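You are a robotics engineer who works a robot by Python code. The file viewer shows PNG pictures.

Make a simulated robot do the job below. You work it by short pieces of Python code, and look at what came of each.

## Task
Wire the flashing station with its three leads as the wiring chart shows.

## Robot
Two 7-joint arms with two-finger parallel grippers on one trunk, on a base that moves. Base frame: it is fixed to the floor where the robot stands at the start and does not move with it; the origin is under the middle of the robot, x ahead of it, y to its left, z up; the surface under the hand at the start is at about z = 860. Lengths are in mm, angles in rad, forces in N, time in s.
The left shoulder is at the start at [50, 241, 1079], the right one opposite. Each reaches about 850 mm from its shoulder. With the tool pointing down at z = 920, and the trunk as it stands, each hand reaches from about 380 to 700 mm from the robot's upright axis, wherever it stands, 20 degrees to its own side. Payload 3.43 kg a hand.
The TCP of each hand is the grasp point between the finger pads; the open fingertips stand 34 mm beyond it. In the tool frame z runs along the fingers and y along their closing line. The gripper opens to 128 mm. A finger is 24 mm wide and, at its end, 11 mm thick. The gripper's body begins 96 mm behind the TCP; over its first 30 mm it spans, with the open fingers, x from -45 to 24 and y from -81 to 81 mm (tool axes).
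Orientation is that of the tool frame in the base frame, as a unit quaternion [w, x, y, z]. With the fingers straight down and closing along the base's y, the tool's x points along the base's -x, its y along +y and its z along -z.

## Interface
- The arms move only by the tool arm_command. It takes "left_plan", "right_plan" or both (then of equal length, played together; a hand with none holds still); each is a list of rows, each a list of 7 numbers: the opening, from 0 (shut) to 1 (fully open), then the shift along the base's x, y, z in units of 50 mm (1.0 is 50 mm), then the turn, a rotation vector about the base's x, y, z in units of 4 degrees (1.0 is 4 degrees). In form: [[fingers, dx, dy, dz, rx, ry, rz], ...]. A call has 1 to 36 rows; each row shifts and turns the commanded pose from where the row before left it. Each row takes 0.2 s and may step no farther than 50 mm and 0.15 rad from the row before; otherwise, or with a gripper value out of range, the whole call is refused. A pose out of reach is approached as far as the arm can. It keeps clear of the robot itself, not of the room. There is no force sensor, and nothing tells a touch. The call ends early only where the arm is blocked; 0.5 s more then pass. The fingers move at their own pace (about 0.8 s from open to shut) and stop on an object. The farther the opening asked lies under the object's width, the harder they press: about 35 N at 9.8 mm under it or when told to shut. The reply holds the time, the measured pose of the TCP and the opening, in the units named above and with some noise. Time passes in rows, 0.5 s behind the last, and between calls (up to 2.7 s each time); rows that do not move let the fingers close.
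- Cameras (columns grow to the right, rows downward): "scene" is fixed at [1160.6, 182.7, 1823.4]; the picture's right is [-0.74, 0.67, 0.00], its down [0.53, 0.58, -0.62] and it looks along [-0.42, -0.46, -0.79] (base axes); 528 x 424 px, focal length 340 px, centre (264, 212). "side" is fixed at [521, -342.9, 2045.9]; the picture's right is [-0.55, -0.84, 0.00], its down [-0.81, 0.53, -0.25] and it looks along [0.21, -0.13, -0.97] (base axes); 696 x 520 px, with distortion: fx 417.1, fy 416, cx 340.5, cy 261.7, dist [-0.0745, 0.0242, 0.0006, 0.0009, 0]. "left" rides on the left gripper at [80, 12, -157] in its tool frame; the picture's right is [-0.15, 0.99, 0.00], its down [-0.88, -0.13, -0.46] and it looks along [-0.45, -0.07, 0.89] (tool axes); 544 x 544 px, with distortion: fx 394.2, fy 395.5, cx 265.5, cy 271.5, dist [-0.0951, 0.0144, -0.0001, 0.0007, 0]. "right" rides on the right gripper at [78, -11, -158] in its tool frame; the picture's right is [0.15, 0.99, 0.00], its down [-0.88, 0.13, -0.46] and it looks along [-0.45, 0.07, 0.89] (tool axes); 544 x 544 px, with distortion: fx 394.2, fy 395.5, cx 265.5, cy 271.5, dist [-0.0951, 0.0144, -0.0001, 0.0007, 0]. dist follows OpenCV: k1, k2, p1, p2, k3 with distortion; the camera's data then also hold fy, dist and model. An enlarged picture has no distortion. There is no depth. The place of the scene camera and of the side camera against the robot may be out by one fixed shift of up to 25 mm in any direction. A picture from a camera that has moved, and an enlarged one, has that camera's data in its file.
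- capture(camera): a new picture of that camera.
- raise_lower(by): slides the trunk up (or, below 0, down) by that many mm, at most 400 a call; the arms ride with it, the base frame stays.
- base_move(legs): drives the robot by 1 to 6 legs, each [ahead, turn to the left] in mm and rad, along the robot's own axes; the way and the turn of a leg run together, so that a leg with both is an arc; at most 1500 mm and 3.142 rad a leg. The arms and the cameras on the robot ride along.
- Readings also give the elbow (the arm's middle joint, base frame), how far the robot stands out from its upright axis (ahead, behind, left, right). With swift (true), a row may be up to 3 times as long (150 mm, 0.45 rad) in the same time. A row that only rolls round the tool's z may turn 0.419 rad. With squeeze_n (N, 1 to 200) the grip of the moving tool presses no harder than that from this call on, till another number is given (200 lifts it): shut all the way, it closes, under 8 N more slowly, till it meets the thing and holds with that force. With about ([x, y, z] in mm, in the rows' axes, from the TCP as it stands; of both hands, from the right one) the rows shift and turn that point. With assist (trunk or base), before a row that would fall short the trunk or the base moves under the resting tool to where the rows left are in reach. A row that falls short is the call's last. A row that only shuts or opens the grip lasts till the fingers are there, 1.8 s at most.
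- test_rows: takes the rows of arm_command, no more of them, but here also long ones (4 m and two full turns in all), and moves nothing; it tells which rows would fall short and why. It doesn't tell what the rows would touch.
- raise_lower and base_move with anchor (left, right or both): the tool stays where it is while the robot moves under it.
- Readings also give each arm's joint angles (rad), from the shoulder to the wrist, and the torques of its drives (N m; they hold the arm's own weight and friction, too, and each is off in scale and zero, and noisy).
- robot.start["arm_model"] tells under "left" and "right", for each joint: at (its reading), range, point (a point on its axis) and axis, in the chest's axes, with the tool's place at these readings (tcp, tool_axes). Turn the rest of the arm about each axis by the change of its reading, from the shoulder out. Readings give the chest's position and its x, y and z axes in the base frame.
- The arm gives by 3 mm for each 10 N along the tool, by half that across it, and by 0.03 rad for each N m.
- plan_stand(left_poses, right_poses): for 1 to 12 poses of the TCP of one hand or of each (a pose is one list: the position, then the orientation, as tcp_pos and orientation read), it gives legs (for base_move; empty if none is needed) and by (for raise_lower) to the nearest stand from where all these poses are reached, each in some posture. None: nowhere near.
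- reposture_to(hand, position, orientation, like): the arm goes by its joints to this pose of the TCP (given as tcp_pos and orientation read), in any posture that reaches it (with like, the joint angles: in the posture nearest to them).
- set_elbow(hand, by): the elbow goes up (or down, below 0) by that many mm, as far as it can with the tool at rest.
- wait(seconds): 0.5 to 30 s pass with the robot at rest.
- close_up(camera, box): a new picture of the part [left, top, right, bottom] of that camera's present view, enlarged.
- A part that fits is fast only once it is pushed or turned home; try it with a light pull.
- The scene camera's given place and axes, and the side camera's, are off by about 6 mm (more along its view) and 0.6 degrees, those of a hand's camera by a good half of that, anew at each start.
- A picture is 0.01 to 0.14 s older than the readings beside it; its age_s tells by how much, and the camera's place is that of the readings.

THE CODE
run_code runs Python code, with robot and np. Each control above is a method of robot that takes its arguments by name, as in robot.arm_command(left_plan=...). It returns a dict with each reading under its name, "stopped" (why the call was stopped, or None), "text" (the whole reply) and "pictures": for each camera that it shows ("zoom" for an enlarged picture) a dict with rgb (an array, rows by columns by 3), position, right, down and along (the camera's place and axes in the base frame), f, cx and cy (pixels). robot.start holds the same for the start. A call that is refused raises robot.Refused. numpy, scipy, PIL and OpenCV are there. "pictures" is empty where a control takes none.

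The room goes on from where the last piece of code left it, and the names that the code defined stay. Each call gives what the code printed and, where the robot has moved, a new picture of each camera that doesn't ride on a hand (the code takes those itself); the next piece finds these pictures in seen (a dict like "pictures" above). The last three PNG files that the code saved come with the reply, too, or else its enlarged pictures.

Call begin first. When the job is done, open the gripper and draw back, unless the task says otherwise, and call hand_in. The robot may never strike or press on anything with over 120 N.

Request:
begin()

```text
The code runs in /workdir/runs/start0.
time_s: 0.0
left_tcp_pos: [303.6, -31.4, 1195.6]
left_orientation: [0.001, 0.0, 1.0, 0.0]
left_gripper_width: 128.2
left_joint angles: [2.306, 0.038, -1.264, 1.286, -0.885, 2.011, -1.614]
left_joint torques: [9.64, 2.98, 3.82, -3.07, -0.14, 0.13, -0.04]
left_elbow: [275.7, 234.5, 1291.2]
right_tcp_pos: [289.7, -409.0, 1169.6]
right_orientation: [0.0, 0.001, 1.0, 0.0]
right_gripper_width: 128.0
right_joint angles: [0.209, 2.239, 0.344, 1.674, 2.353, -1.969, 0.319]
right_joint torques: [5.54, 9.84, 3.3, -2.78, -0.04, -0.01, 0.04]
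right_elbow: [26.0, -481.1, 1274.4]
trunk travel left (down, up): [-250.0, 151.0]
robot x, y, heading: [1.2, -1.0, -0.001]
stands out: [353.0, 280.0, 300.0, 551.0]
chest position: [-0.9, 0.5, 1078.9]
chest axes: [[1.0, 0.0, 0.0], [0.0, 1.0, 0.0], [0.0, 0.0, 1.0]]
at 0 s; pictures: scene, side
```

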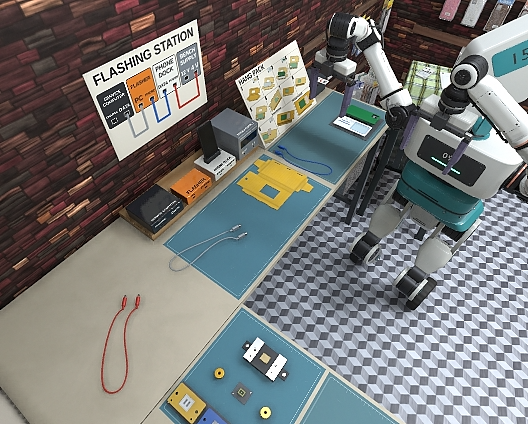

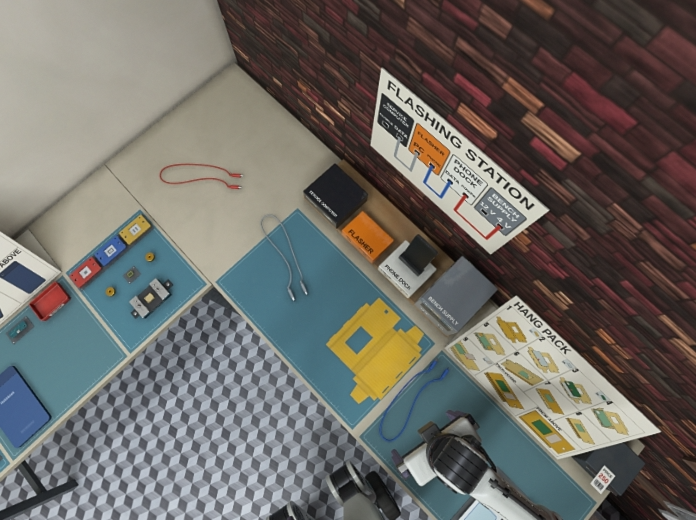

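```python
import numpy as np, cv2
from PIL import Image
print(robot.start.keys())
print(robot.start['arm_model'])
def save(p,name):
    Image.fromarray(p['rgb'] if isinstance(p,dict) else p).save(name)
r=robot.close_up(camera='scene',box=[70,10,220,170]); save(r['pictures']['zoom'],'a.png'); print({k:v for k,v in r['pictures']['zoom'].items() if k!='rgb'}, r['pictures']['zoom']['rgb'].shape)
r=robot.close_up(camera='scene',box=[115,100,275,250]); save(r['pictures']['zoom'],'b.png')
r=robot.close_up(camera='side',box=[360,60,560,260]); save(r['pictures']['zoom'],'c.png')
print(r['text'])
```

```text
dict_keys(['stopped', 'text', 'time_s', 'left_tcp_pos', 'left_orientation', 'left_gripper_width', 'left_joint angles', 'left_joint torques', 'left_elbow', 'right_tcp_pos', 'right_orientation', 'right_gripper_width', 'right_joint angles', 'right_joint torques', 'right_elbow', 'trunk travel left (down, up)', 'robot x, y, heading', 'stands out', 'chest position', 'chest axes', 'pictures', 'arm_model'])
{'left': {'at': [2.3061, 0.03892, -1.26432, 1.28631, -0.88418, 2.00992, -1.61356], 'range': [[-1.15192, 2.96706], [-0.40143, 2.56563], [-2.56563, 2.56563], [0.03491, 2.51327], [-2.86234, 2.86234], [-2.00713, 2.00713], [-3.00197, 3.00197]], 'point': [[50.0, 176.8, 0.0], [50.0, 241.2, 0.0], [118.9, 244.8, 62.3], [276.2, 234.1, 212.8], [295.3, 153.5, 265.2], [303.5, -30.8, 352.3], [303.5, -30.9, 297.3]], 'axis': [[0.0, -1.0, 0.0], [-0.6709, 0.0, 0.7416], [-0.741, -0.0388, -0.6704], [0.6483, -0.3015, -0.6992], [-0.0401, 0.9035, -0.4268], [0.999, 0.0445, 0.0004], [-0.0005, 0.0018, 1.0]], 'slides': [False, False, False, False, False, False, False], 'tcp': [303.6, -31.2, 116.3], 'tool_axes': [[-1.0, -0.0017, -0.0005], [-0.0017, 1.0, -0.0018], [0.0005, -0.0018, -1.0]]}, 'right': {'at': [0.20874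, 2.23961, 0.34348, 1.67395, 2.35288, -1.96821, 0.32009], 'range': [[-1.15192, 2.96706], [-0.40143, 2.56563], [-2.56563, 2.56563], [0.03491, 2.51327], [-2.86234, 2.86234], [-2.00713, 2.00713], [-3.00197, 3.00197]], 'point': [[50.0, -176.7, 0.0], [50.0, -241.1, 0.0], [38.0, -314.1, 56.4], [27.5, -480.2, 197.1], [110.7, -467.7, 247.4], [289.2, -408.8, 326.7], [289.3, -408.8, 271.7]], 'axis': [[0.0, -1.0, 0.0], [-0.9783, 0.0, -0.2072], [-0.1285, -0.7845, 0.6066], [-0.4825, 0.5839, 0.6529], [0.8751, 0.2885, 0.3886], [0.3127, -0.9499, 0.0011], [0.002, -0.0005, -1.0]], 'slides': [False, False, False, False, False, False, False], 'tcp': [289.7, -408.9, 90.7], 'tool_axes': [[-1.0, 0.0021, -0.002], [0.0021, 1.0, -0.0005], [0.002, -0.0005, -1.0]]}}
{'position': array([1160.6,  182.7, 1823.4]), 'right': array([-0.7389,  0.6738,  0.    ]), 'down': array([ 0.5291,  0.5801, -0.6193]), 'along': array([-0.4173, -0.4576, -0.7852]), 'f': 900.8, 'cx': 579.3, 'cy': 535.3, 'age_s': 0.094} (424, 528, 3)
2.49 times; it has an f, cx and cy of its own
at 0 s; pictures: a.png, b.png, c.png
```

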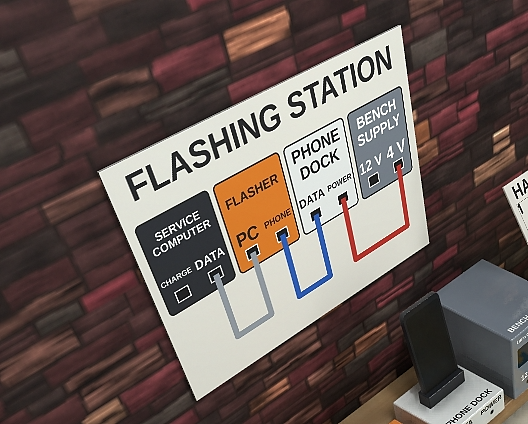

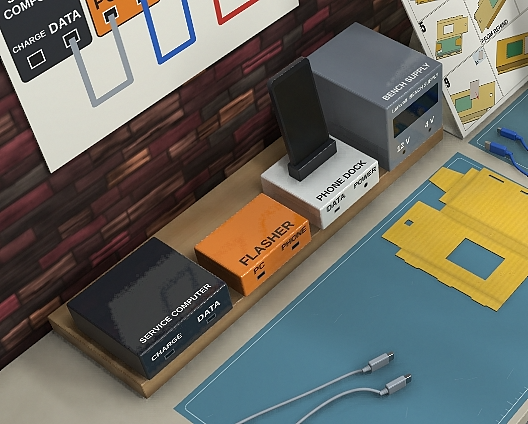

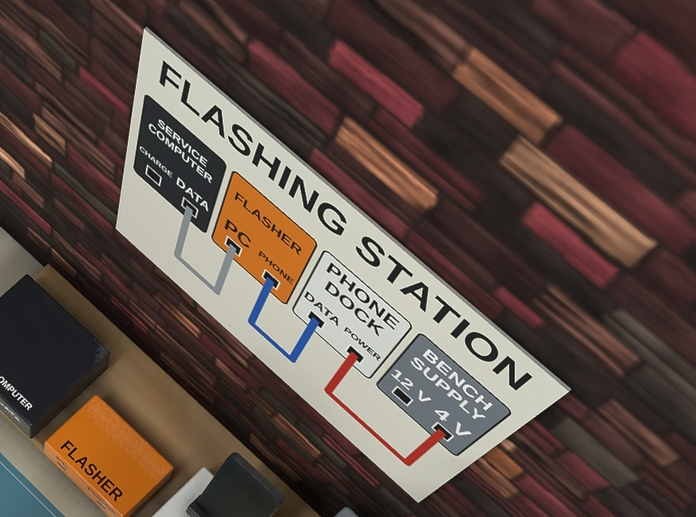

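```python
for c in ['scene','side']:
    print({k:v for k,v in robot.start['pictures'][c].items() if k!='rgb'})
def ray(p,u,v):
    f=p['f']; fy=p.get('fy',f)
    if p.get('dist') is not None:
        K=np.array([[f,0,p['cx']],[0,fy,p['cy']],[0,0,1.]])
        x,y=cv2.undistortPointsIter(np.array([[[u,v]]],float),K,np.array(p['dist'],float),None,None,(3,50,1e-9))[0,0]
    else:
        x=(u-p['cx'])/f; y=(v-p['cy'])/fy
    d=x*np.array(p['right'])+y*np.array(p['down'])+np.array(p['along'])
    return np.array(p['position'],float), d/np.linalg.norm(d)
def onz(p,u,v,z):
    o,d=ray(p,u,v); return o+d*(z-o[2])/d[2]
def onplane(p,u,v,pt,n):
    o,d=ray(p,u,v); n=np.array(n,float); return o+d*((np.array(pt)-o)@n)/(d@n)
def proj(p,X):
    X=np.array(X,float)-np.array(p['position'])
    R=np.array([p['right'],p['down'],p['along']],float)
    c=np.linalg.solve(R.T,X); x,y=c[0]/c[2],c[1]/c[2]
    if p.get('dist') is not None:
        k1,k2,p1,p2,k3=p['dist']; r2=x*x+y*y; s=1+k1*r2+k2*r2*r2+k3*r2**3
        x,y=x*s+2*p1*x*y+p2*(r2+2*x*x), y*s+p1*(r2+2*y*y)+2*p2*x*y
    return np.array([p['cx']+p['f']*x,p['cy']+p.get('fy',p['f'])*y])
def tri(obs):
    A=np.zeros((3,3));b=np.zeros(3);rs=[]
    for p,u,v in obs:
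        o,d=ray(p,u,v); M=np.eye(3)-np.outer(d,d); A+=M; b+=M@o; rs.append((M,o))
    X=np.linalg.solve(A,b); return X,[round(float(np.linalg.norm(M@(X-o))),2) for M,o in rs]
np.set_printoptions(precision=2,suppress=True,linewidth=150)
S=robot.start['pictures']['scene'];D=robot.start['pictures']['side']
for n,a,b in [('red1',(125,300),(236,175)),('red2',(138,300),(235,187)),('grey1',(237,228),(304,290)),('grey2',(242,236),(292,295)),('matcorner',(163,243),(299,209)),('matc2',(238,300),(215,283)),('comp front top left',(152,228),(304,192))]:
    print(n,tri([(S,*a),(D,*b)]), onz(D,*b,862))
r=robot.close_up(camera='scene',box=[260,125,350,195]); z1=r['pictures']['zoom'];save(z1,'a.png')
r=robot.close_up(camera='side',box=[290,140,510,350]); z2=r['pictures']['zoom'];save(z2,'b.png')
r=robot.close_up(camera='side',box=[150,130,330,320]); z3=r['pictures']['zoom'];save(z3,'c.png')
```

```text
{'position': array([1160.6,  182.7, 1823.4]), 'right': array([-0.7389,  0.6738,  0.    ]), 'down': array([ 0.5291,  0.5801, -0.6193]), 'along': array([-0.4173, -0.4576, -0.7852]), 'f': 339.9, 'cx': 264.0, 'cy': 212.0, 'age_s': 0.094}
{'position': array([ 521. , -342.9, 2045.9]), 'right': array([-0.5471, -0.8371,  0.    ]), 'down': array([-0.8113,  0.5302, -0.2464]), 'along': array([ 0.2062, -0.1348, -0.9692]), 'f': 417.1, 'cx': 340.5, 'cy': 261.7, 'fy': 416.0, 'dist': array([-0.0745,  0.0242,  0.0006,  0.0009,  0.    ]), 'model': 'radial', 'age_s': 0.11}
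red1 (array([1178.2 , -390.63,  884.99]), [6.01, 6.01]) [1185.71 -387.65  862.  ]
red2 (array([1149.63, -369.17,  877.03]), [6.78, 6.78]) [1151.72 -365.08  862.  ]
grey1 (array([ 764.17, -378.87,  867.52]), [7.77, 7.77]) [ 759.81 -373.36  862.  ]
grey2 (array([ 771.48, -342.74,  865.02]), [8.33, 8.33]) [ 766.28 -336.66  862.  ]
matcorner (array([ 985.42, -497.9 ,  866.01]), [8.33, 8.33]) [ 980.21 -492.64  862.  ]
matc2 (array([ 926.46, -173.99,  862.57]), [10.42, 10.42]) [ 919.22 -166.48  862.  ]
comp front top left (array([ 994.44, -527.11,  931.33]), [5.05, 5.05]) [1019.42 -534.83  862.  ]
at 0 s; pictures: a.png, b.png, c.png
```

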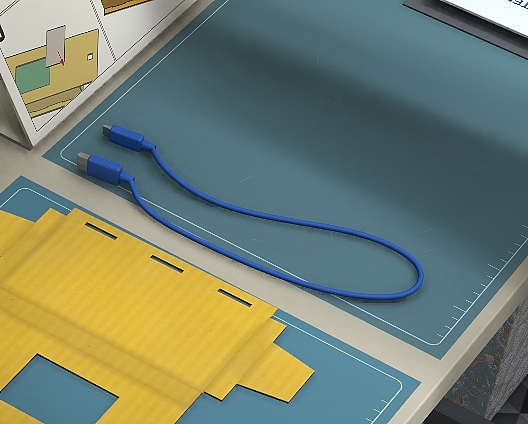

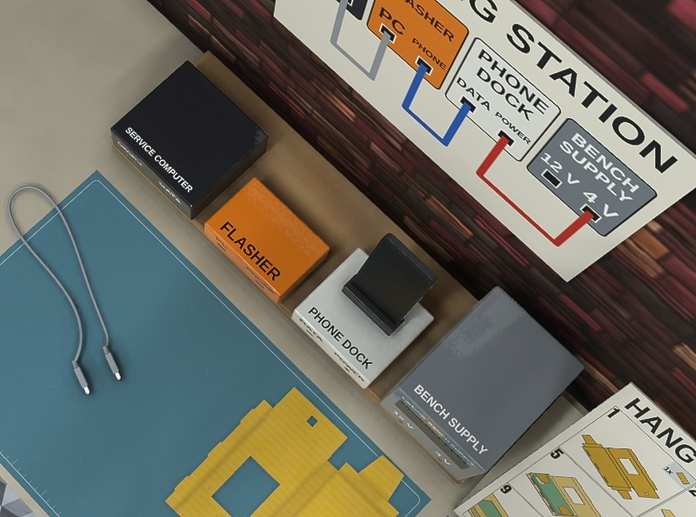

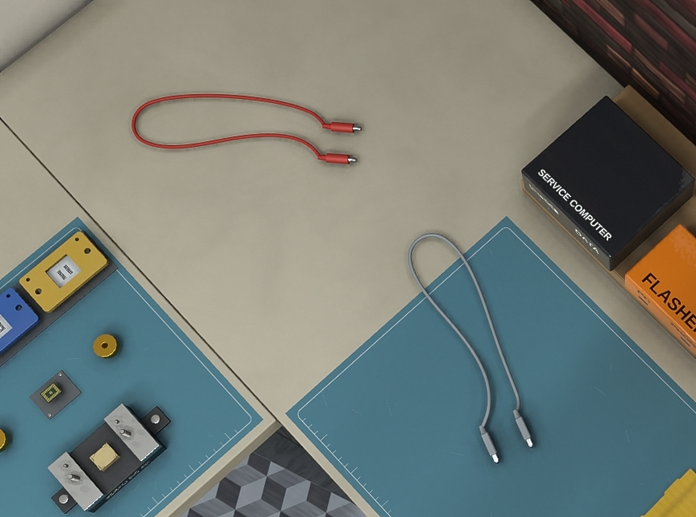

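```python
def projN(p,X):
    R=np.array([p['right'],p['down'],p['along']],float)
    c=(X-np.array(p['position']))@np.linalg.inv(R); x=c[...,0]/c[...,2]; y=c[...,1]/c[...,2]
    if p.get('dist') is not None:
        k1,k2,p1,p2,k3=p['dist']; r2=x*x+y*y; s=1+k1*r2+k2*r2*r2+k3*r2**3
        x,y=x*s+2*p1*x*y+p2*(r2+2*x*x), y*s+p1*(r2+2*y*y)+2*p2*x*y
    u=p['cx']+p['f']*x; v=p['cy']+p.get('fy',p['f'])*y
    u=np.where(c[...,2]>0,u,-10)
    return u,v
def ortho(p,z,x0,x1,y0,y1,s,grid=100):
    # picture: right=+x, up=+y
    xs=np.arange(x0,x1,s); ys=np.arange(y1,y0,-s)
    X,Y=np.meshgrid(xs,ys); P=np.stack([X,Y,np.full_like(X,z,dtype=float)],-1).astype(float)
    u,v=projN(p,P)
    im=cv2.remap(p['rgb'],u.astype(np.float32),v.astype(np.float32),cv2.INTER_CUBIC).copy()
    if grid:
        ov=im.copy()
        for gx in np.arange(np.ceil(x0/grid)*grid,x1,grid):
            i=int(round((gx-x0)/s)); cv2.line(ov,(i,0),(i,im.shape[0]),(255,255,0),1); cv2.putText(im,str(int(gx)),(i+2,12),0,0.35,(255,255,255),1)
        for gy in np.arange(np.ceil(y0/grid)*grid,y1,grid):
            i=int(round((y1-gy)/s)); cv2.line(ov,(0,i),(im.shape[1],i),(255,255,0),1); cv2.putText(im,str(int(gy)),(2,i-2),0,0.35,(255,255,255),1)
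        im=cv2.addWeighted(im,0.75,ov,0.25,0)
    return im
save(ortho(D,860,-300,1700,-900,700,2),'a.png')
save(ortho(S,860,-300,1700,-900,700,2),'b.png')
save(ortho(S,0,-700,1700,-900,900,2.5),'c.png')
```

```text
at 0 s; pictures: a.png, b.png, c.png
```

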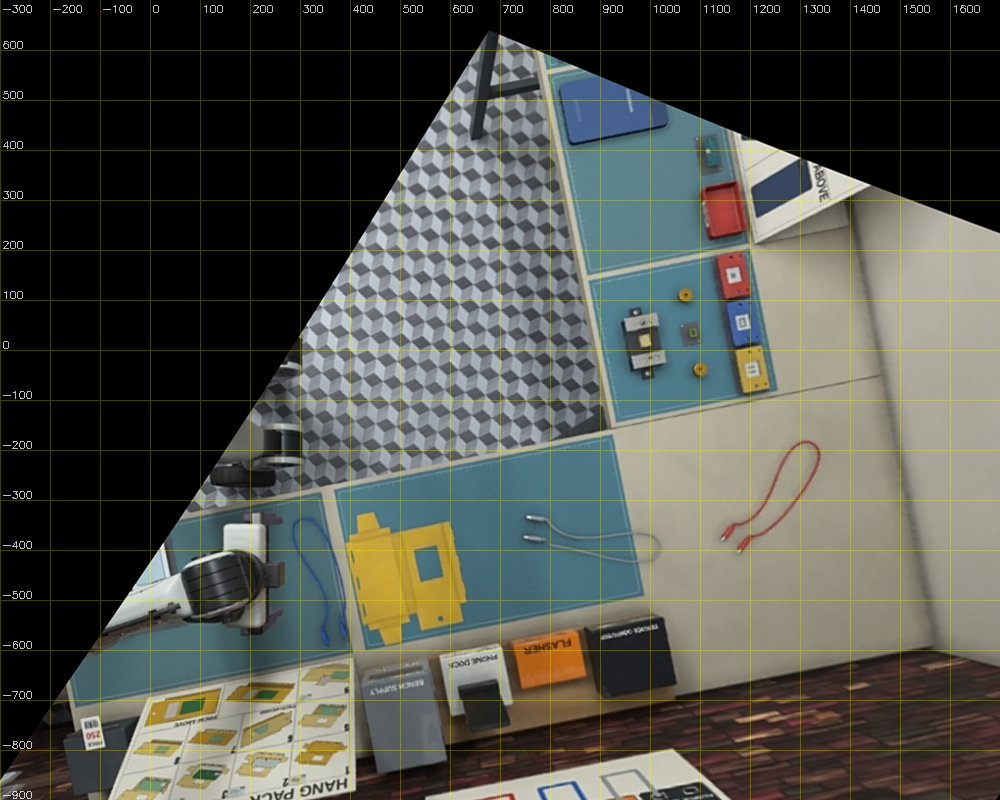

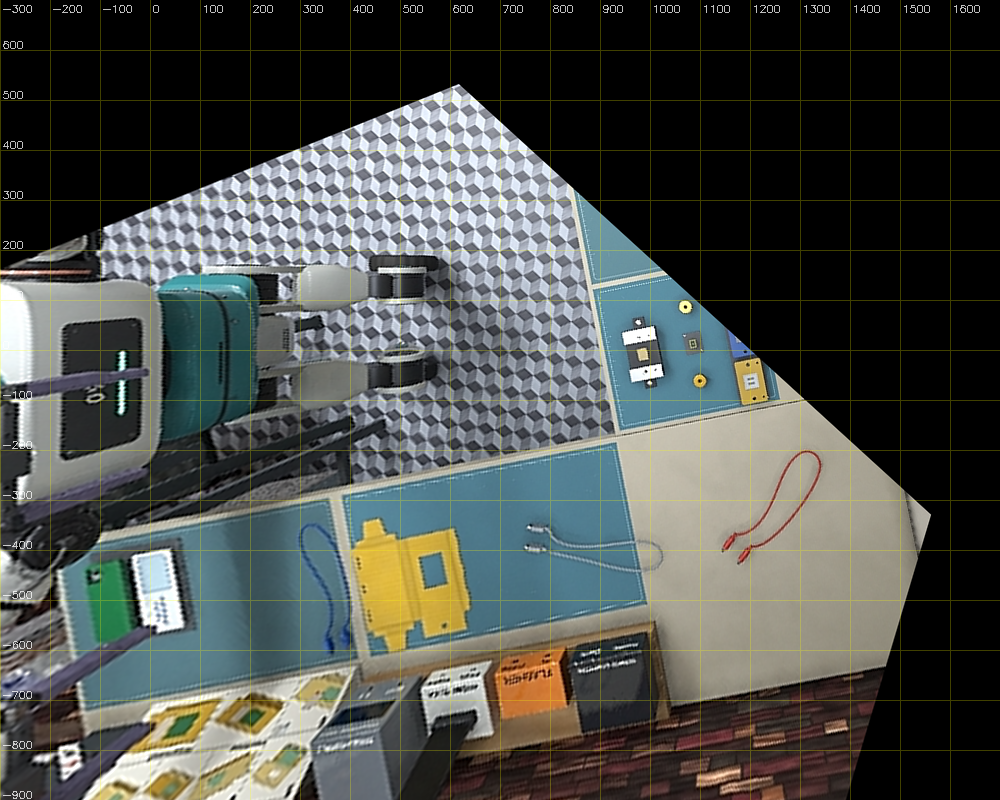

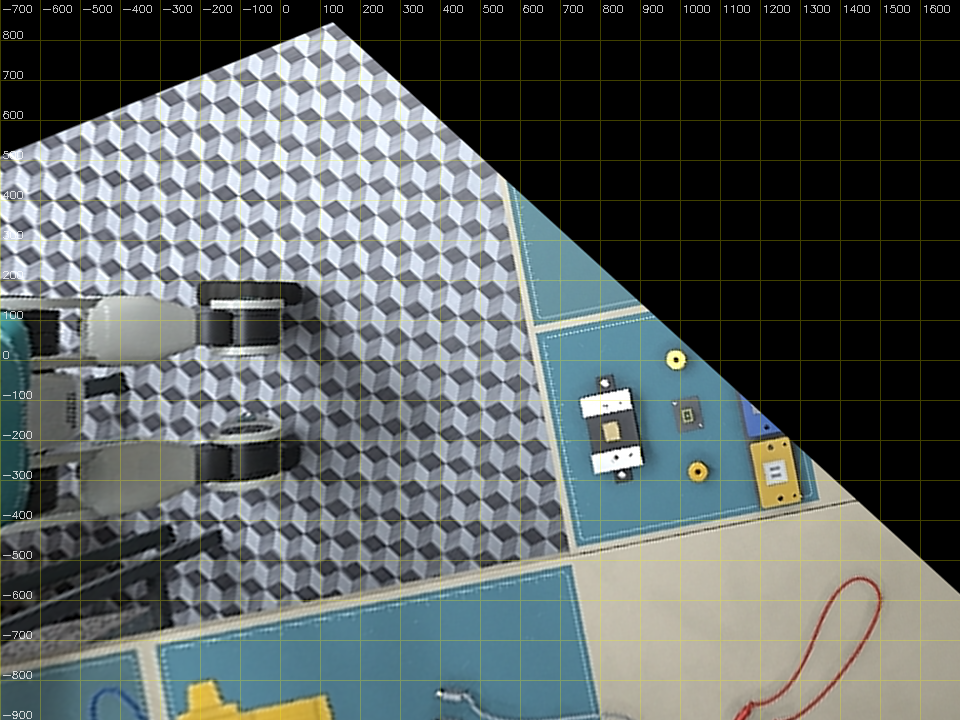

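```python
r=robot.capture(camera='left'); pl=r['pictures']['left']; save(pl,'a.png'); print({k:v for k,v in pl.items() if k!='rgb'})
r=robot.capture(camera='right'); pr=r['pictures']['right']; save(pr,'b.png'); print({k:v for k,v in pr.items() if k!='rgb'})
print(r.keys(), r['text'])
r=robot.close_up(camera='scene',box=[300,0,528,330]); save(r['pictures']['zoom'],'c.png')
```

```text
{'position': array([ 224.7,  -19.9, 1352.5]), 'right': array([ 0.14,  0.99, -0.  ]), 'down': array([ 0.88, -0.13,  0.46]), 'along': array([ 0.45, -0.07, -0.89]), 'f': 394.2, 'cx': 265.5, 'cy': 271.5, 'fy': 395.5, 'dist': array([-0.1 ,  0.01, -0.  ,  0.  ,  0.  ]), 'model': 'radial', 'age_s': 0.04}
{'position': array([ 212.3, -420.3, 1325.8]), 'right': array([-0.14,  0.99,  0.  ]), 'down': array([0.88, 0.13, 0.46]), 'along': array([ 0.45,  0.07, -0.89]), 'f': 394.2, 'cx': 265.5, 'cy': 271.5, 'fy': 395.5, 'dist': array([-0.1 ,  0.01, -0.  ,  0.  ,  0.  ]), 'model': 'radial', 'age_s': 0.025}
dict_keys(['stopped', 'text', 'taken', 'pictures']) taken
at 0 s; pictures: a.png, b.png, c.png
```

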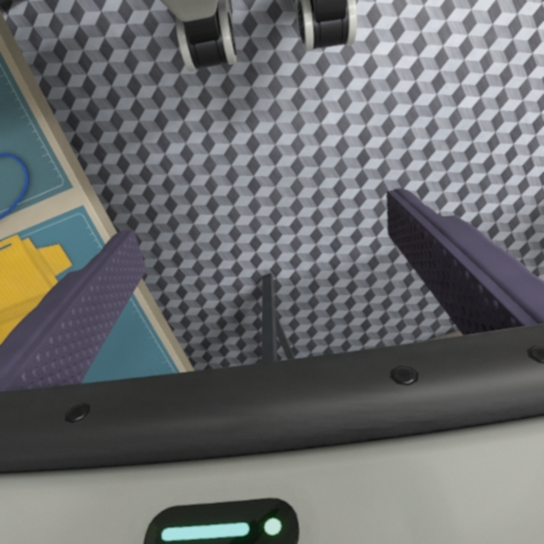

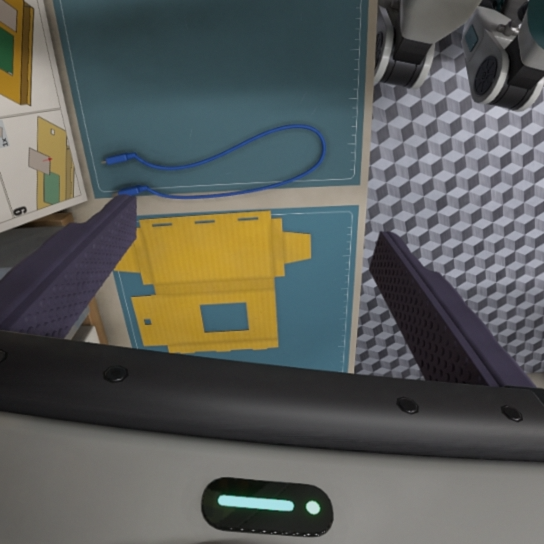

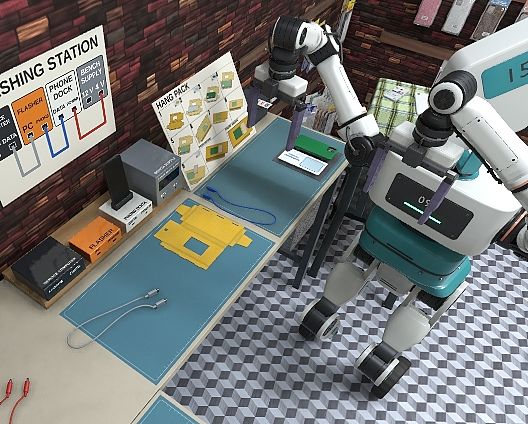

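```python
r=robot.base_move(legs=[[0,0.075],[530,0],[0,-1.44]])
print(r['text'])
```

```text
time_s: 6.9
left_tcp_pos: [554.3, -265.0, 1195.3]
left_orientation: [0.0, 0.63, 0.776, 0.0]
left_gripper_width: 128.2
left_joint angles: [2.306, 0.037, -1.264, 1.285, -0.885, 2.011, -1.613]
left_joint torques: [9.39, 3.08, 3.91, -3.09, -0.13, 0.06, -0.04]
left_elbow: [809.6, -183.0, 1290.5]
right_tcp_pos: [180.3, -327.9, 1168.6]
right_orientation: [0.001, 0.632, 0.775, -0.001]
right_gripper_width: 128.0
right_joint angles: [0.211, 2.238, 0.342, 1.674, 2.351, -1.969, 0.319]
right_joint torques: [4.64, 10.41, 3.38, -2.94, -0.03, -0.03, 0.05]
right_elbow: [58.8, -85.9, 1275.3]
trunk travel left (down, up): [-250.0, 151.0]
robot x, y, heading: [524.6, 37.8, -1.362]
stands out: [353.0, 280.0, 299.0, 551.0]
chest position: [523.6, 39.9, 1078.3]
chest axes: [[0.2035, -0.9791, 0.0001], [0.9791, 0.2035, 0.0002], [-0.0002, 0.0001, 1.0]]
at 7 s; pictures: scene, side
```

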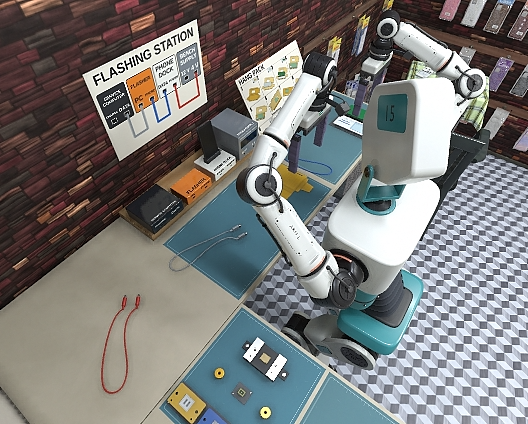

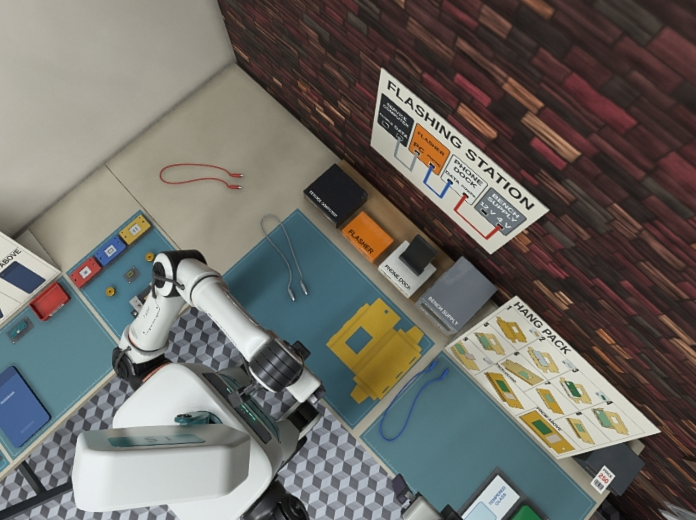

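```python
from scipy.spatial.transform import Rotation as Rot
HW=-1.365
RW=Rot.from_euler('z',HW).as_matrix(); OW=np.array([922.,-168,0])
def W2B(p): return OW+RW@np.array(p,float)
def B2W(p): return RW.T@(np.array(p,float)-OW)
def q2R(q): return Rot.from_quat([q[1],q[2],q[3],q[0]]).as_matrix()
def R2q(R):
    q=Rot.from_matrix(R).as_quat(); return [float(q[3]),float(q[0]),float(q[1]),float(q[2])]
R0=np.diag([-1.,1,-1])
def ori(yaw=0,tilt=0,roll=0):
    # in work frame; tilt>0: fingers lean forward (toward tool -x side), camera behind and low
    return Rot.from_euler('z',yaw,degrees=True).as_matrix()@Rot.from_euler('x',roll,degrees=True).as_matrix()@Rot.from_euler('y',-tilt,degrees=True).as_matrix()@R0
ST=dict(r); OPEN={'left':1.0,'right':1.0}
def upd(r):
    global ST
    if 'left_tcp_pos' in r: ST=dict(r)
    if r.get('stopped'): print('STOPPED:',r['stopped'])
    return r
def pose(h): return B2W(ST[h+'_tcp_pos']), RW.T@q2R(ST[h+'_orientation'])
def eul(R):
    e=Rot.from_matrix(R@R0.T).as_euler('ZXY',degrees=True); return np.array([e[0],-e[2],e[1]])
def show(hs=('left','right')):
    for h in hs:
        p,R=pose(h); print(h,'p',p,'yaw,tilt,roll',eul(R),'w',ST[h+'_gripper_width'],'q',np.array(ST[h+'_joint angles']),'elb',B2W(ST[h+'_elbow']))
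def mkrows(p0,Ra,p1,Rb,op,step=35,rstep=0.11,nmin=1):
    dp=RW@(np.array(p1,float)-p0); rv=RW@Rot.from_matrix(Rb@Ra.T).as_rotvec()
    n=int(max(nmin,np.ceil(np.linalg.norm(dp)/step),np.ceil(np.linalg.norm(rv)/rstep)))
    return [[float(op)]+list(map(float,dp/n/50))+list(map(float,np.degrees(rv)/n/4))]*n
def test(h,p,R):
    p0,Ra=pose(h); rows=mkrows(p0,Ra,p,R,OPEN[h])
    t=robot.test_rows(**{h+'_plan':rows[:36]}); print(h,len(rows),t['text'])
def go(h,p=None,R=None,op=None,step=35,rstep=0.11,**kw):
    p0,Ra=pose(h)
    if p is None: p=p0
    if R is None: R=Ra
    if op is not None: OPEN[h]=op
    rows=mkrows(p0,Ra,p,R,OPEN[h],step,rstep)
    while rows:
        r=upd(robot.arm_command(**{h+'_plan':rows[:36]},**kw)); rows=rows[36:]
        if r.get('stopped'): break
    return r
def toW(p):
    q=dict(p); q['position']=B2W(p['position'])
    for k in ['right','down','along']: q[k]=RW.T@np.array(p[k])
    return q
def cap(c):
    return toW(robot.capture(camera=c)['pictures'][c])
def zoom(c,box):
    return toW(robot.close_up(camera=c,box=[int(b) for b in box])['pictures']['zoom'])
show(); print(B2W(ST['chest position']))
for n,p in dict(comp_l=(1030,-535,900),comp_r=(870,-560,900),sup=(440,-650,900),red1=(1150,-370,865),red2=(1182,-390,865),g1=(765,-375,865),g2=(770,-338,865),b1=(350,-580,865)).items(): print(n,B2W(p))
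test('left',[260,-170,1000],ori(0,30))
test('right',[260,-480,1000],ori(0,30))
```

```text
left p [  19.81 -379.76 1195.3 ] yaw,tilt,roll [ 0.07 -0.    0.  ] w 128.2 q [ 2.31  0.04 -1.26  1.28 -0.89  2.01 -1.61] elb [  -8.29 -113.09 1290.5 ]
right p [   4.96 -758.72 1168.6 ] yaw,tilt,roll [-0.18  0.16 -0.02] w 128.0 q [ 0.21  2.24  0.34  1.67  2.35 -1.97  0.32] elb [-256.76 -828.21 1275.3 ]
[-284.92 -347.51 1078.3 ]
comp_l [381.33  30.73 900.  ]
comp_r [ 373.1  -131.01  900.  ]
sup [ 373.33 -570.32  900.  ]
red1 [244.33 181.91 865.  ]
red2 [270.45 209.15 865.  ]
g1 [ 170.55 -195.99  865.  ]
g2 [ 135.35 -183.53  865.  ]
b1 [ 286.42 -644.12  865.  ]
left 11 every row is in reach
right 12 every row is in reach
at 7 s; pictures: scene, side
```

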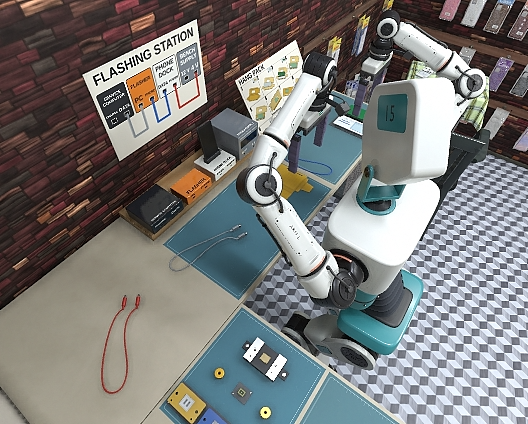

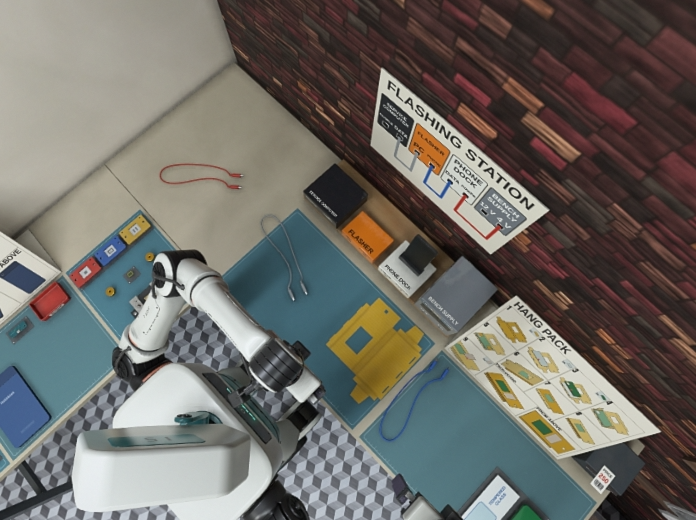

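```python
go('left',[260,-150,990],ori(0,30))
go('right',[260,-470,990],ori(0,30))
show()
L1=cap('left'); R1=cap('right'); save(L1,'a.png'); save(R1,'b.png')
```

```text
left p [ 260.5 -150.2  990.6] yaw,tilt,roll [-0.01 30.01  0.04] w 128.2 q [ 2.04  0.79 -1.78  1.86 -1.68  1.34 -2.05] elb [ -25.14  100.76 1180.3 ]
right p [ 261.29 -469.4   990.3 ] yaw,tilt,roll [-0.25 29.84  0.12] w 128.0 q [-1.15  2.56  1.43  1.79  1.44 -1.39  1.24] elb [  14.84 -740.25 1186.7 ]
at 13 s; pictures: scene, side, a.png, b.png
```

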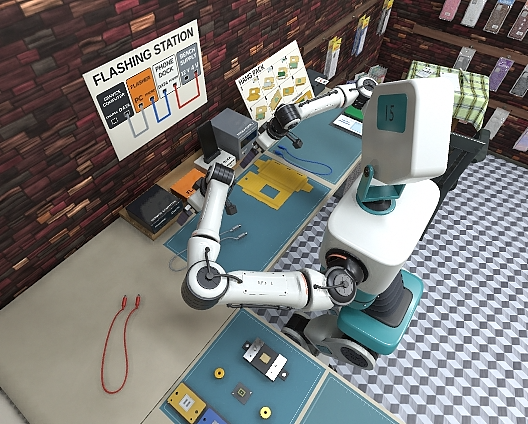

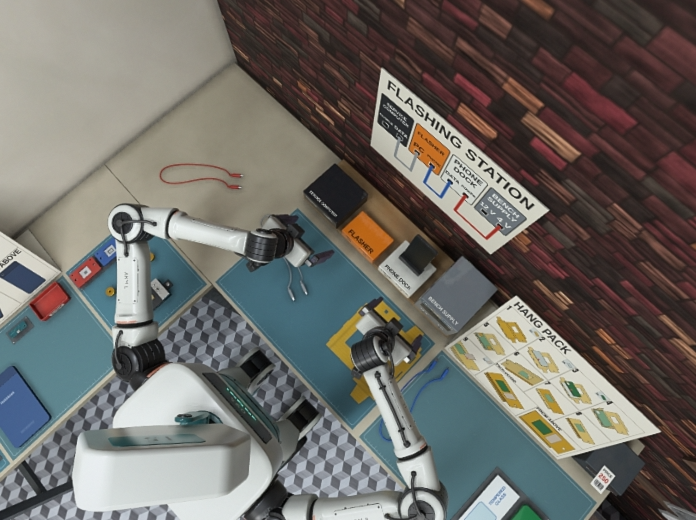

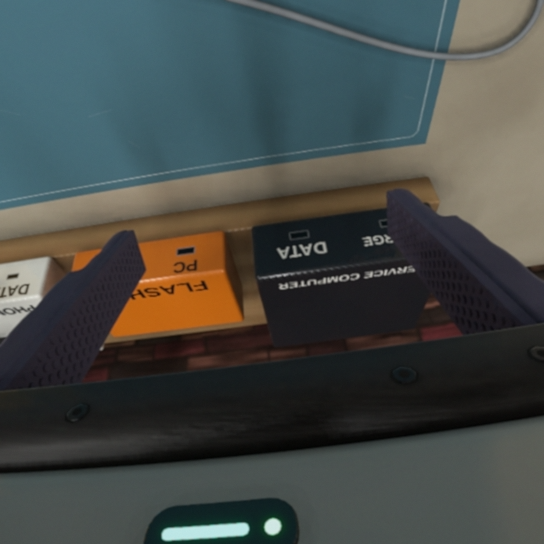

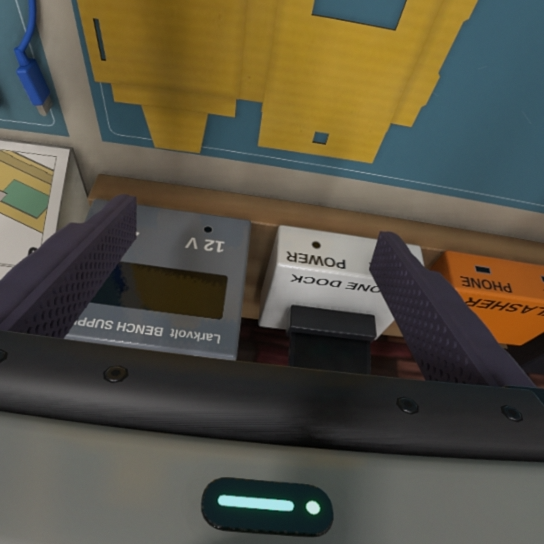

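```python
from scipy.optimize import least_squares
AM=robot.start['arm_model']
def fk(h,q,chest=None):
    m=AM[h]; R=np.eye(3); t=np.zeros(3); pts=[]
    for i in range(7):
        a=np.array(m['axis'][i]); a=a/np.linalg.norm(a); p=np.array(m['point'][i])
        pts.append(R@p+t)
        Ri=Rot.from_rotvec(a*(q[i]-m['at'][i])).as_matrix()
        t=R@(p-Ri@p)+t; R=R@Ri
    tcp=R@np.array(m['tcp'])+t; Rt=R@np.array(m['tool_axes']).T
    Cp=np.array(ST['chest position']) if chest is None else chest; CR=np.array(ST['chest axes']).T
    f=lambda x:B2W(Cp+CR@x)
    return f(tcp),RW.T@CR@Rt,[f(x) for x in pts]
for h in ['left','right']:
    p,R,pts=fk(h,ST[h+'_joint angles']); print(p,eul(R),np.array(pts))
def ik(h,p,R,q0,w=0.02):
    rg=np.array(AM[h]['range']); mid=rg.mean(1); half=(rg[:,1]-rg[:,0])/2
    def res(q):
        a,b,_=fk(h,q); return np.r_[(a-p)/100,Rot.from_matrix(b@R.T).as_rotvec(),w*((q-mid)/half)**3]
    s=least_squares(res,np.clip(q0,rg[:,0]+1e-3,rg[:,1]-1e-3),bounds=(rg[:,0],rg[:,1]))
    return s.x,np.linalg.norm(s.fun[:6])
rng=np.random.default_rng(0)
def iks(h,p,R,n=20):
    rg=np.array(AM[h]['range']); out=[]
    for i in range(n):
        q,e=ik(h,np.array(p,float),R,rng.uniform(rg[:,0],rg[:,1]))
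        if e<0.01 and not any(np.abs(q-o).max()<0.3 for o in out):
            out.append(q); print(q,'margin',np.minimum(q-rg[:,0],rg[:,1]-q).min().round(2),'elbow',fk(h,q)[2][3])
    return out
iks('right',[260,-470,1020],ori(0,30))
def rot180(p): return p['rgb'][::-1,::-1].copy()
z=zoom('left',[160,190,340,290]); save(rot180(z),'a.png')
z=zoom('right',[170,190,350,290]); save(rot180(z),'b.png')
z=zoom('right',[440,220,544,320]); save(rot180(z),'c.png')
```

```text
[ 259.15 -149.34  990.66] [ 0.06 30.04  0.06] [[-234.89 -170.51 1078.38]
 [-234.9  -106.11 1078.38]
 [-176.44  -40.14 1107.92]
 [ -25.66  100.04 1179.48]
 [  38.67   26.71 1189.04]
 [ 141.02 -149.67 1194.98]
 [ 168.53 -149.61 1147.36]]
[ 259.57 -469.74  991.49] [-0.19 29.95  0.19] [[-234.87 -524.01 1078.42]
 [-234.87 -588.41 1078.42]
 [-163.8  -639.38 1110.12]
 [  13.2  -741.62 1185.7 ]
 [  66.15 -659.52 1193.77]
 [ 141.73 -470.04 1195.98]
 [ 169.17 -469.96 1148.31]]
[-1.12  2.57  1.47  1.76 -1.66  1.44 -1.95] margin 0.0 elbow [  10.29 -740.54 1193.63]
[ 2.05  0.57 -1.72  1.75 -1.63  1.41 -1.95] margin 0.59 elbow [   7.55 -738.04 1202.39]
[ 2.01  0.57 -1.66  1.75  1.48 -1.45  1.19] margin 0.55 elbow [  11.96 -739.14 1191.92]
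at 13 s; pictures: a.png, b.png, c.png
```

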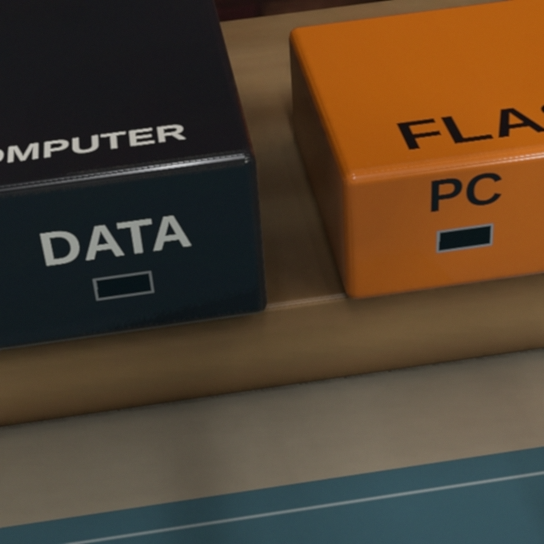

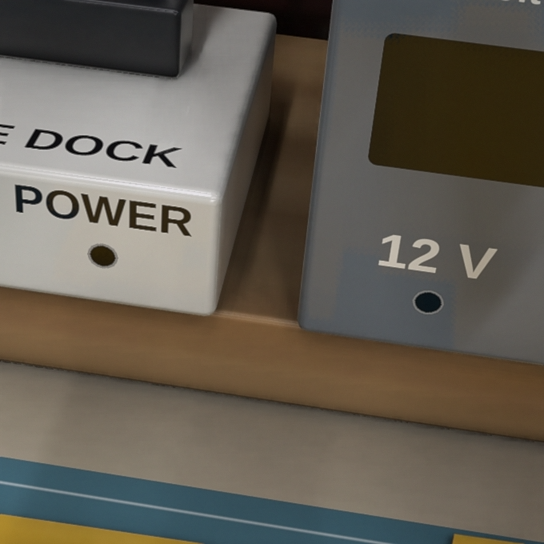

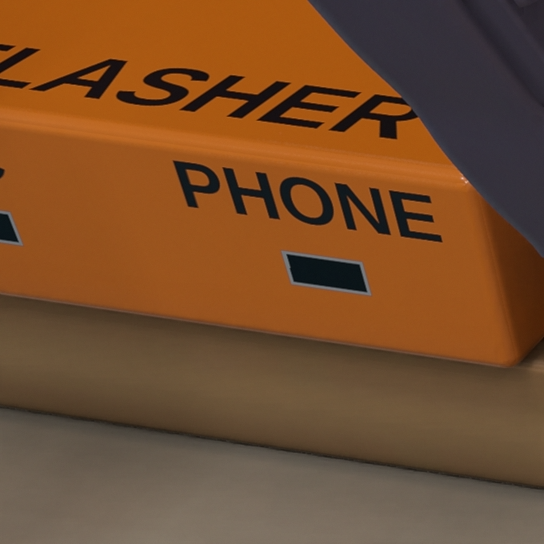

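```python
go('right',[60,-700,1170],ori(0,15))
show(['right'])
qs=iks('right',[60,-700,1170],ori(0,15))
```

```text
right p [  60.03 -700.96 1169.4 ] yaw,tilt,roll [ 0.53 15.23  0.32] w 128.0 q [-0.31  2.    1.17  1.8   2.09 -1.97  0.68] elb [-180.52 -865.27 1214.3 ]
[ 0.07  2.17  0.63  1.8  -0.9   1.77 -2.59] margin 0.24 elbow [-231.07 -838.38 1262.29]
[ 0.1   2.19  0.59  1.8   2.26 -1.75  0.53] margin 0.26 elbow [-235.92 -834.78 1267.05]
[ 2.76  1.14 -1.87  1.8   2.08 -2.01  0.71] margin 0.0 elbow [-172.41 -862.28 1211.47]
at 16 s; pictures: scene, side
```

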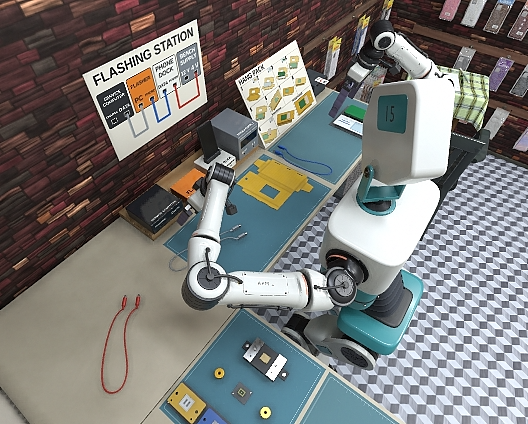

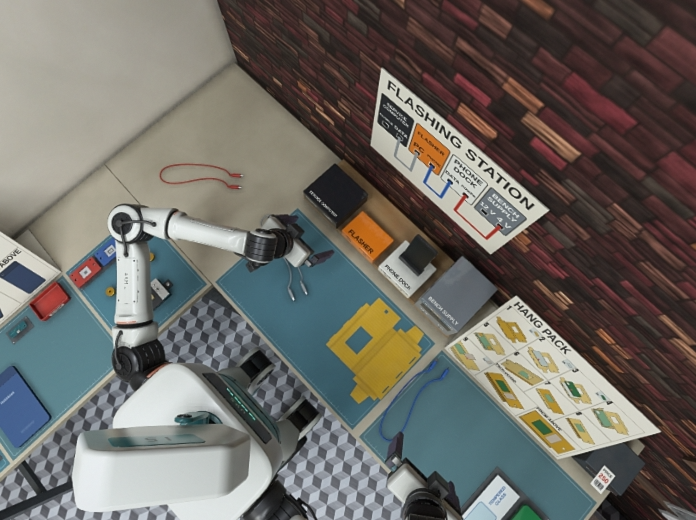

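```python
pt=np.array([100,-620,1120.]); Rt=ori(0,25)
q,e=ik('right',pt,Rt,[2.4,0.8,-1.7,1.8,1.8,-1.7,0.9]); print(q,e,fk('right',q)[2][3])
try:
    r=upd(robot.reposture_to(hand='right',position=list(map(float,W2B(pt))),orientation=R2q(RW@Rt),like=list(map(float,q))))
    print(r['text'])
except robot.Refused as ex: print('refused',ex)
show()
```

```text
[ 2.37  1.09 -1.53  2.06  1.89 -1.81  1.01] 0.00025701331402797333 [-122.37 -855.2  1192.23]
time_s: 21.0
left_tcp_pos: [827.7, -453.2, 990.4]
left_orientation: [0.201, 0.609, 0.749, -0.163]
left_gripper_width: 128.2
left_joint angles: [2.026, 0.791, -1.772, 1.864, -1.691, 1.349, -2.049]
left_joint torques: [11.82, -2.05, 6.01, -1.69, -0.61, -0.17, -0.06]
left_elbow: [1015.8, -127.2, 1178.0]
right_tcp_pos: [335.2, -392.7, 1120.9]
right_orientation: [0.169, 0.614, 0.759, -0.137]
right_gripper_width: 128.0
right_joint angles: [2.297, 1.1, -1.454, 2.07, 1.874, -1.831, 1.016]
right_joint torques: [9.26, -4.61, 3.68, -2.74, -0.69, 0.19, -0.01]
right_elbow: [59.6, -227.2, 1186.7]
trunk travel left (down, up): [-250.0, 151.0]
robot x, y, heading: [524.6, 37.8, -1.36]
stands out: [572.0, 280.0, 513.0, 572.0]
chest position: [523.3, 39.7, 1079.6]
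chest axes: [[0.2045, -0.9789, 0.0002], [0.9789, 0.2045, -0.0001], [0.0, 0.0002, 1.0]]
left p [ 259.91 -150.59  990.4 ] yaw,tilt,roll [-0.01 30.01  0.04] w 128.2 q [ 2.03  0.79 -1.77  1.86 -1.69  1.35 -2.05] elb [ -20.77  100.16 1178.  ]
right p [ 100.05 -620.33 1120.9 ] yaw,tilt,roll [ 0.26 25.13 -0.02] w 128.0 q [ 2.3   1.1  -1.45  2.07  1.87 -1.83  1.02] elb [-118.28 -856.3  1186.7 ]
at 21 s; pictures: scene, side
```

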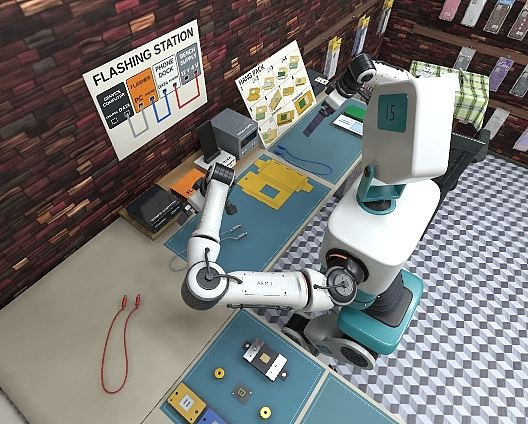

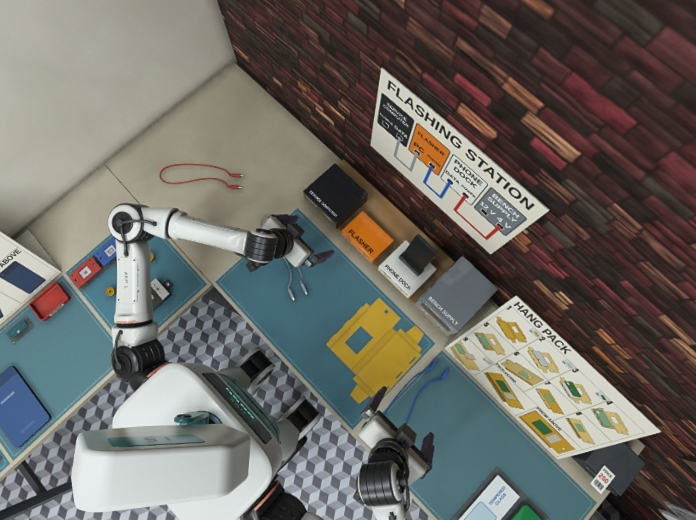

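```python
VIEWS=[]
def view(h,tag=''):
    p=cap(h); p['hand']=h; p['tool']=pose(h); p['tag']=tag; VIEWS.append(p); return p
def aim(h,target,yaw,tilt,roll,dist):
    # TCP pose such that target lies dist beyond the camera on a ray a little above the fingertips
    R=ori(yaw,tilt,roll); cam=np.array([80,12,-157.]) if h=='left' else np.array([78,-11,-158.])
    d=np.array([0,0,34.])-cam; d/=np.linalg.norm(d)
    return np.array(target,float)-R@(cam+d*dist),R
def mont(ims,cols=3,sc=1.0):
    ims=[cv2.resize(i,None,fx=sc,fy=sc,interpolation=cv2.INTER_AREA) if sc!=1 else i for i in ims]
    h=max(i.shape[0] for i in ims); w=max(i.shape[1] for i in ims)
    rows=int(np.ceil(len(ims)/cols)); M=np.zeros((rows*h,cols*w,3),np.uint8)
    for k,i in enumerate(ims): M[k//cols*h:k//cols*h+i.shape[0],k%cols*w:k%cols*w+i.shape[1]]=i
    return M
lst=[([375,-170,905],0,30,0,310),([375,-170,905],-35,30,0,320),([375,-170,905],25,35,0,320),([375,-170,905],0,48,0,300),([350,-170,905],0,10,0,330),([375,-200,905],-15,25,-20,330),([375,-260,905],-5,35,15,320),([375,-320,905],-20,35,0,320),([340,-200,880],-55,20,0,330)]
for a in lst:
    p,R=aim('left',*a); print(p); test('left',p,R)
```

```text
[ 276.51 -164.07  996.46]
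left 1 every row is in reach
[ 291.55 -103.62 1002.51]
left 6 left hand would fall short: row 6 (row 6: joint 7 at its end (1 is at the shoulder); short by 4.0 mm and 0.035 rad; another posture of the arm reaches the last pose; with assist the robot looks for a place from which the rows are in reach)
[ 268.45 -212.5   992.86]
left 5 every row is in reach
[ 262.49 -164.64  958.26]
left 3 every row is in reach
[ 277.94 -162.91 1041.43]
left 4 every row is in reach
[ 285.4  -129.04 1008.88]
left 5 every row is in reach
[ 259.48 -266.41  991.55]
left 4 every row is in reach
[ 269.61 -274.71  992.86]
left 4 every row is in reach
[ 291.52 -118.39 1001.84]
left 9 left hand would fall short: row 7, 8, 9 (row 7: joint 7 at its end (1 is at the shoulder); short by 4.0 mm and 0.105 rad; another posture of the arm reaches the last pose; with assist the robot looks for a place from which the rows are in reach)
at 21 s; pictures: scene, side
```

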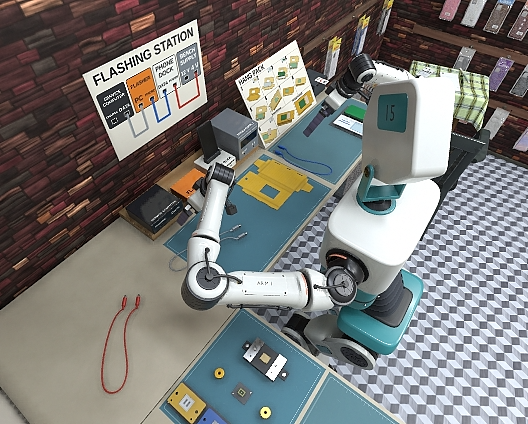

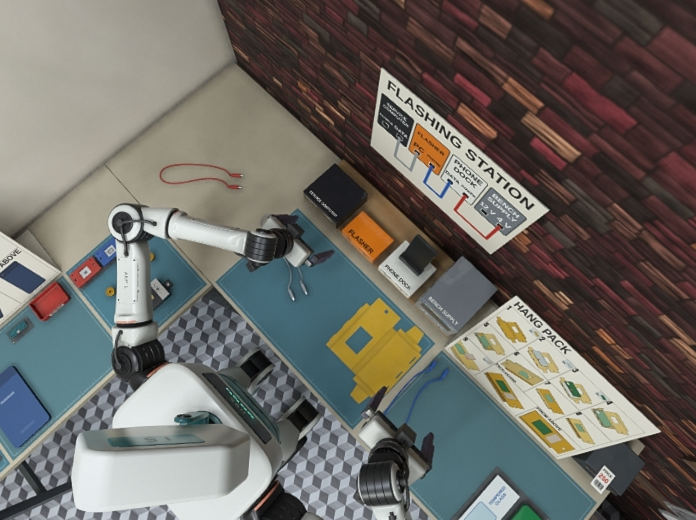

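```python
pt=np.array([120,-100,1130.]); Rt=ori(0,40)
go('left',pt,Rt); show(['left'])
q0=np.array(ST['left_joint angles']); q0[4]+=np.pi; q0[5]*=-1; q0[6]+=np.pi
q,e=ik('left',pt,Rt,q0); print(q,e,fk('left',q)[2][3])
qa=np.array(ST['left_joint angles'])
for s in np.linspace(0,1,9): print(fk('left',qa+(q-qa)*s)[0])
```

```text
left p [ 118.58 -100.45 1129.4 ] yaw,tilt,roll [-0.14 40.04 -0.27] w 128.2 q [ 2.4   1.11 -1.54  2.23 -1.43  1.64 -2.01] elb [-130.3   161.23 1196.5 ]
[ 2.31  1.1  -1.44  2.22  1.69 -1.69  1.13] 0.00025825327588570264 [-118.66  159.88 1187.14]
[ 117.64 -101.79 1127.88]
[  65.91 -224.24 1134.72]
[   7.58 -308.45 1206.07]
[  -9.55 -335.07 1311.72]
[  33.36 -309.69 1396.24]
[ 113.45 -255.38 1411.74]
[ 179.98 -196.86 1346.72]
[ 186.31 -146.35 1233.6 ]
[ 120.01 -100.   1130.  ]
at 23 s; pictures: scene, side
```

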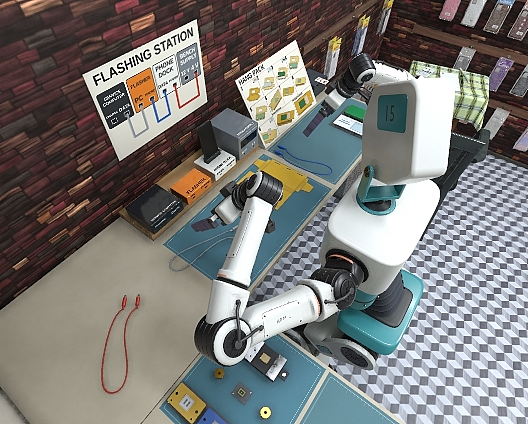

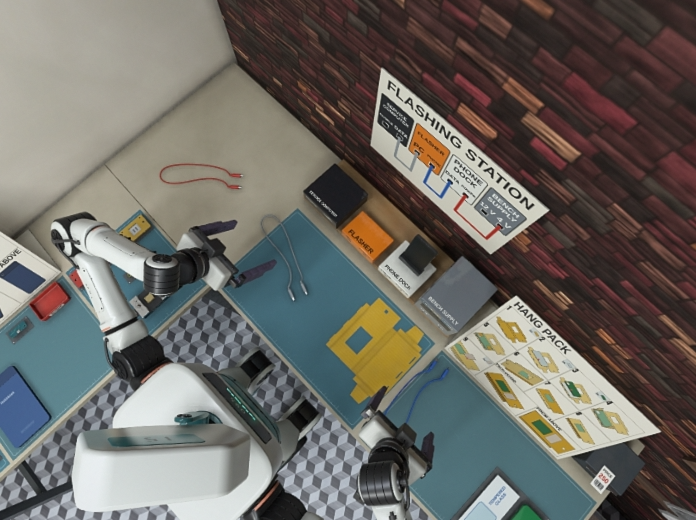

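```python
q1=qa.copy(); q1[5]=0.35; q1[3]=2.15
p1,Ra,_=fk('left',q1); print(p1,eul(Ra))
q2=q1.copy(); q2[4]+=np.pi; q2[5]*=-1; q2[6]+=np.pi
p2,Rb,_=fk('left',q2); print(p2,eul(Rb))
for s in np.linspace(0,1,5): print(fk('left',qa+(q1-qa)*s)[0], fk('left',q1+(q2-q1)*s)[0])
def repo(h,p,R,q):
    try:
        r=upd(robot.reposture_to(hand=h,position=list(map(float,W2B(p))),orientation=R2q(RW@R),like=list(map(float,q)))); show([h]); return True
    except robot.Refused as ex: print('refused',ex); return False
if repo('left',p1,Ra,q1):
    if repo('left',p2,Rb,q2):
        repo('left',pt,Rt,q)
```

```text
[ 104.82 -286.1  1349.46] [-61.41  97.33 -30.84]
[ 104.88 -286.09 1349.41] [-61.41  97.33 -30.84]
[ 117.64 -101.79 1127.88] [ 104.82 -286.1  1349.46]
[ 138.38 -166.58 1163.03] [  54.17 -305.52 1376.04]
[ 143.19 -222.7  1215.5 ] [  55.47 -291.78 1414.94]
[ 131.63 -264.02 1279.9 ] [  93.24 -276.61 1407.98]
[ 104.82 -286.1  1349.46] [ 104.88 -286.09 1349.41]
left p [ 104.64 -285.61 1349.5 ] yaw,tilt,roll [-61.36  97.16 -30.96] w 128.2 q [ 2.31  1.1  -1.44  2.15 -1.46  0.39 -2.  ] elb [-120.42  160.6  1188.3 ]
left p [ 104.77 -286.96 1349.4 ] yaw,tilt,roll [-61.29  97.23 -30.73] w 128.2 q [ 2.35  1.1  -1.49  2.15  1.68 -0.37  1.15] elb [-122.97  159.19 1191.2 ]
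left p [ 118.99  -99.92 1128.7 ] yaw,tilt,roll [-0.21 39.99  0.02] w 128.2 q [ 2.38  1.1  -1.52  2.22  1.7  -1.66  1.12] elb [-126.54  160.65 1193.4 ]
at 33 s; pictures: scene, side
```

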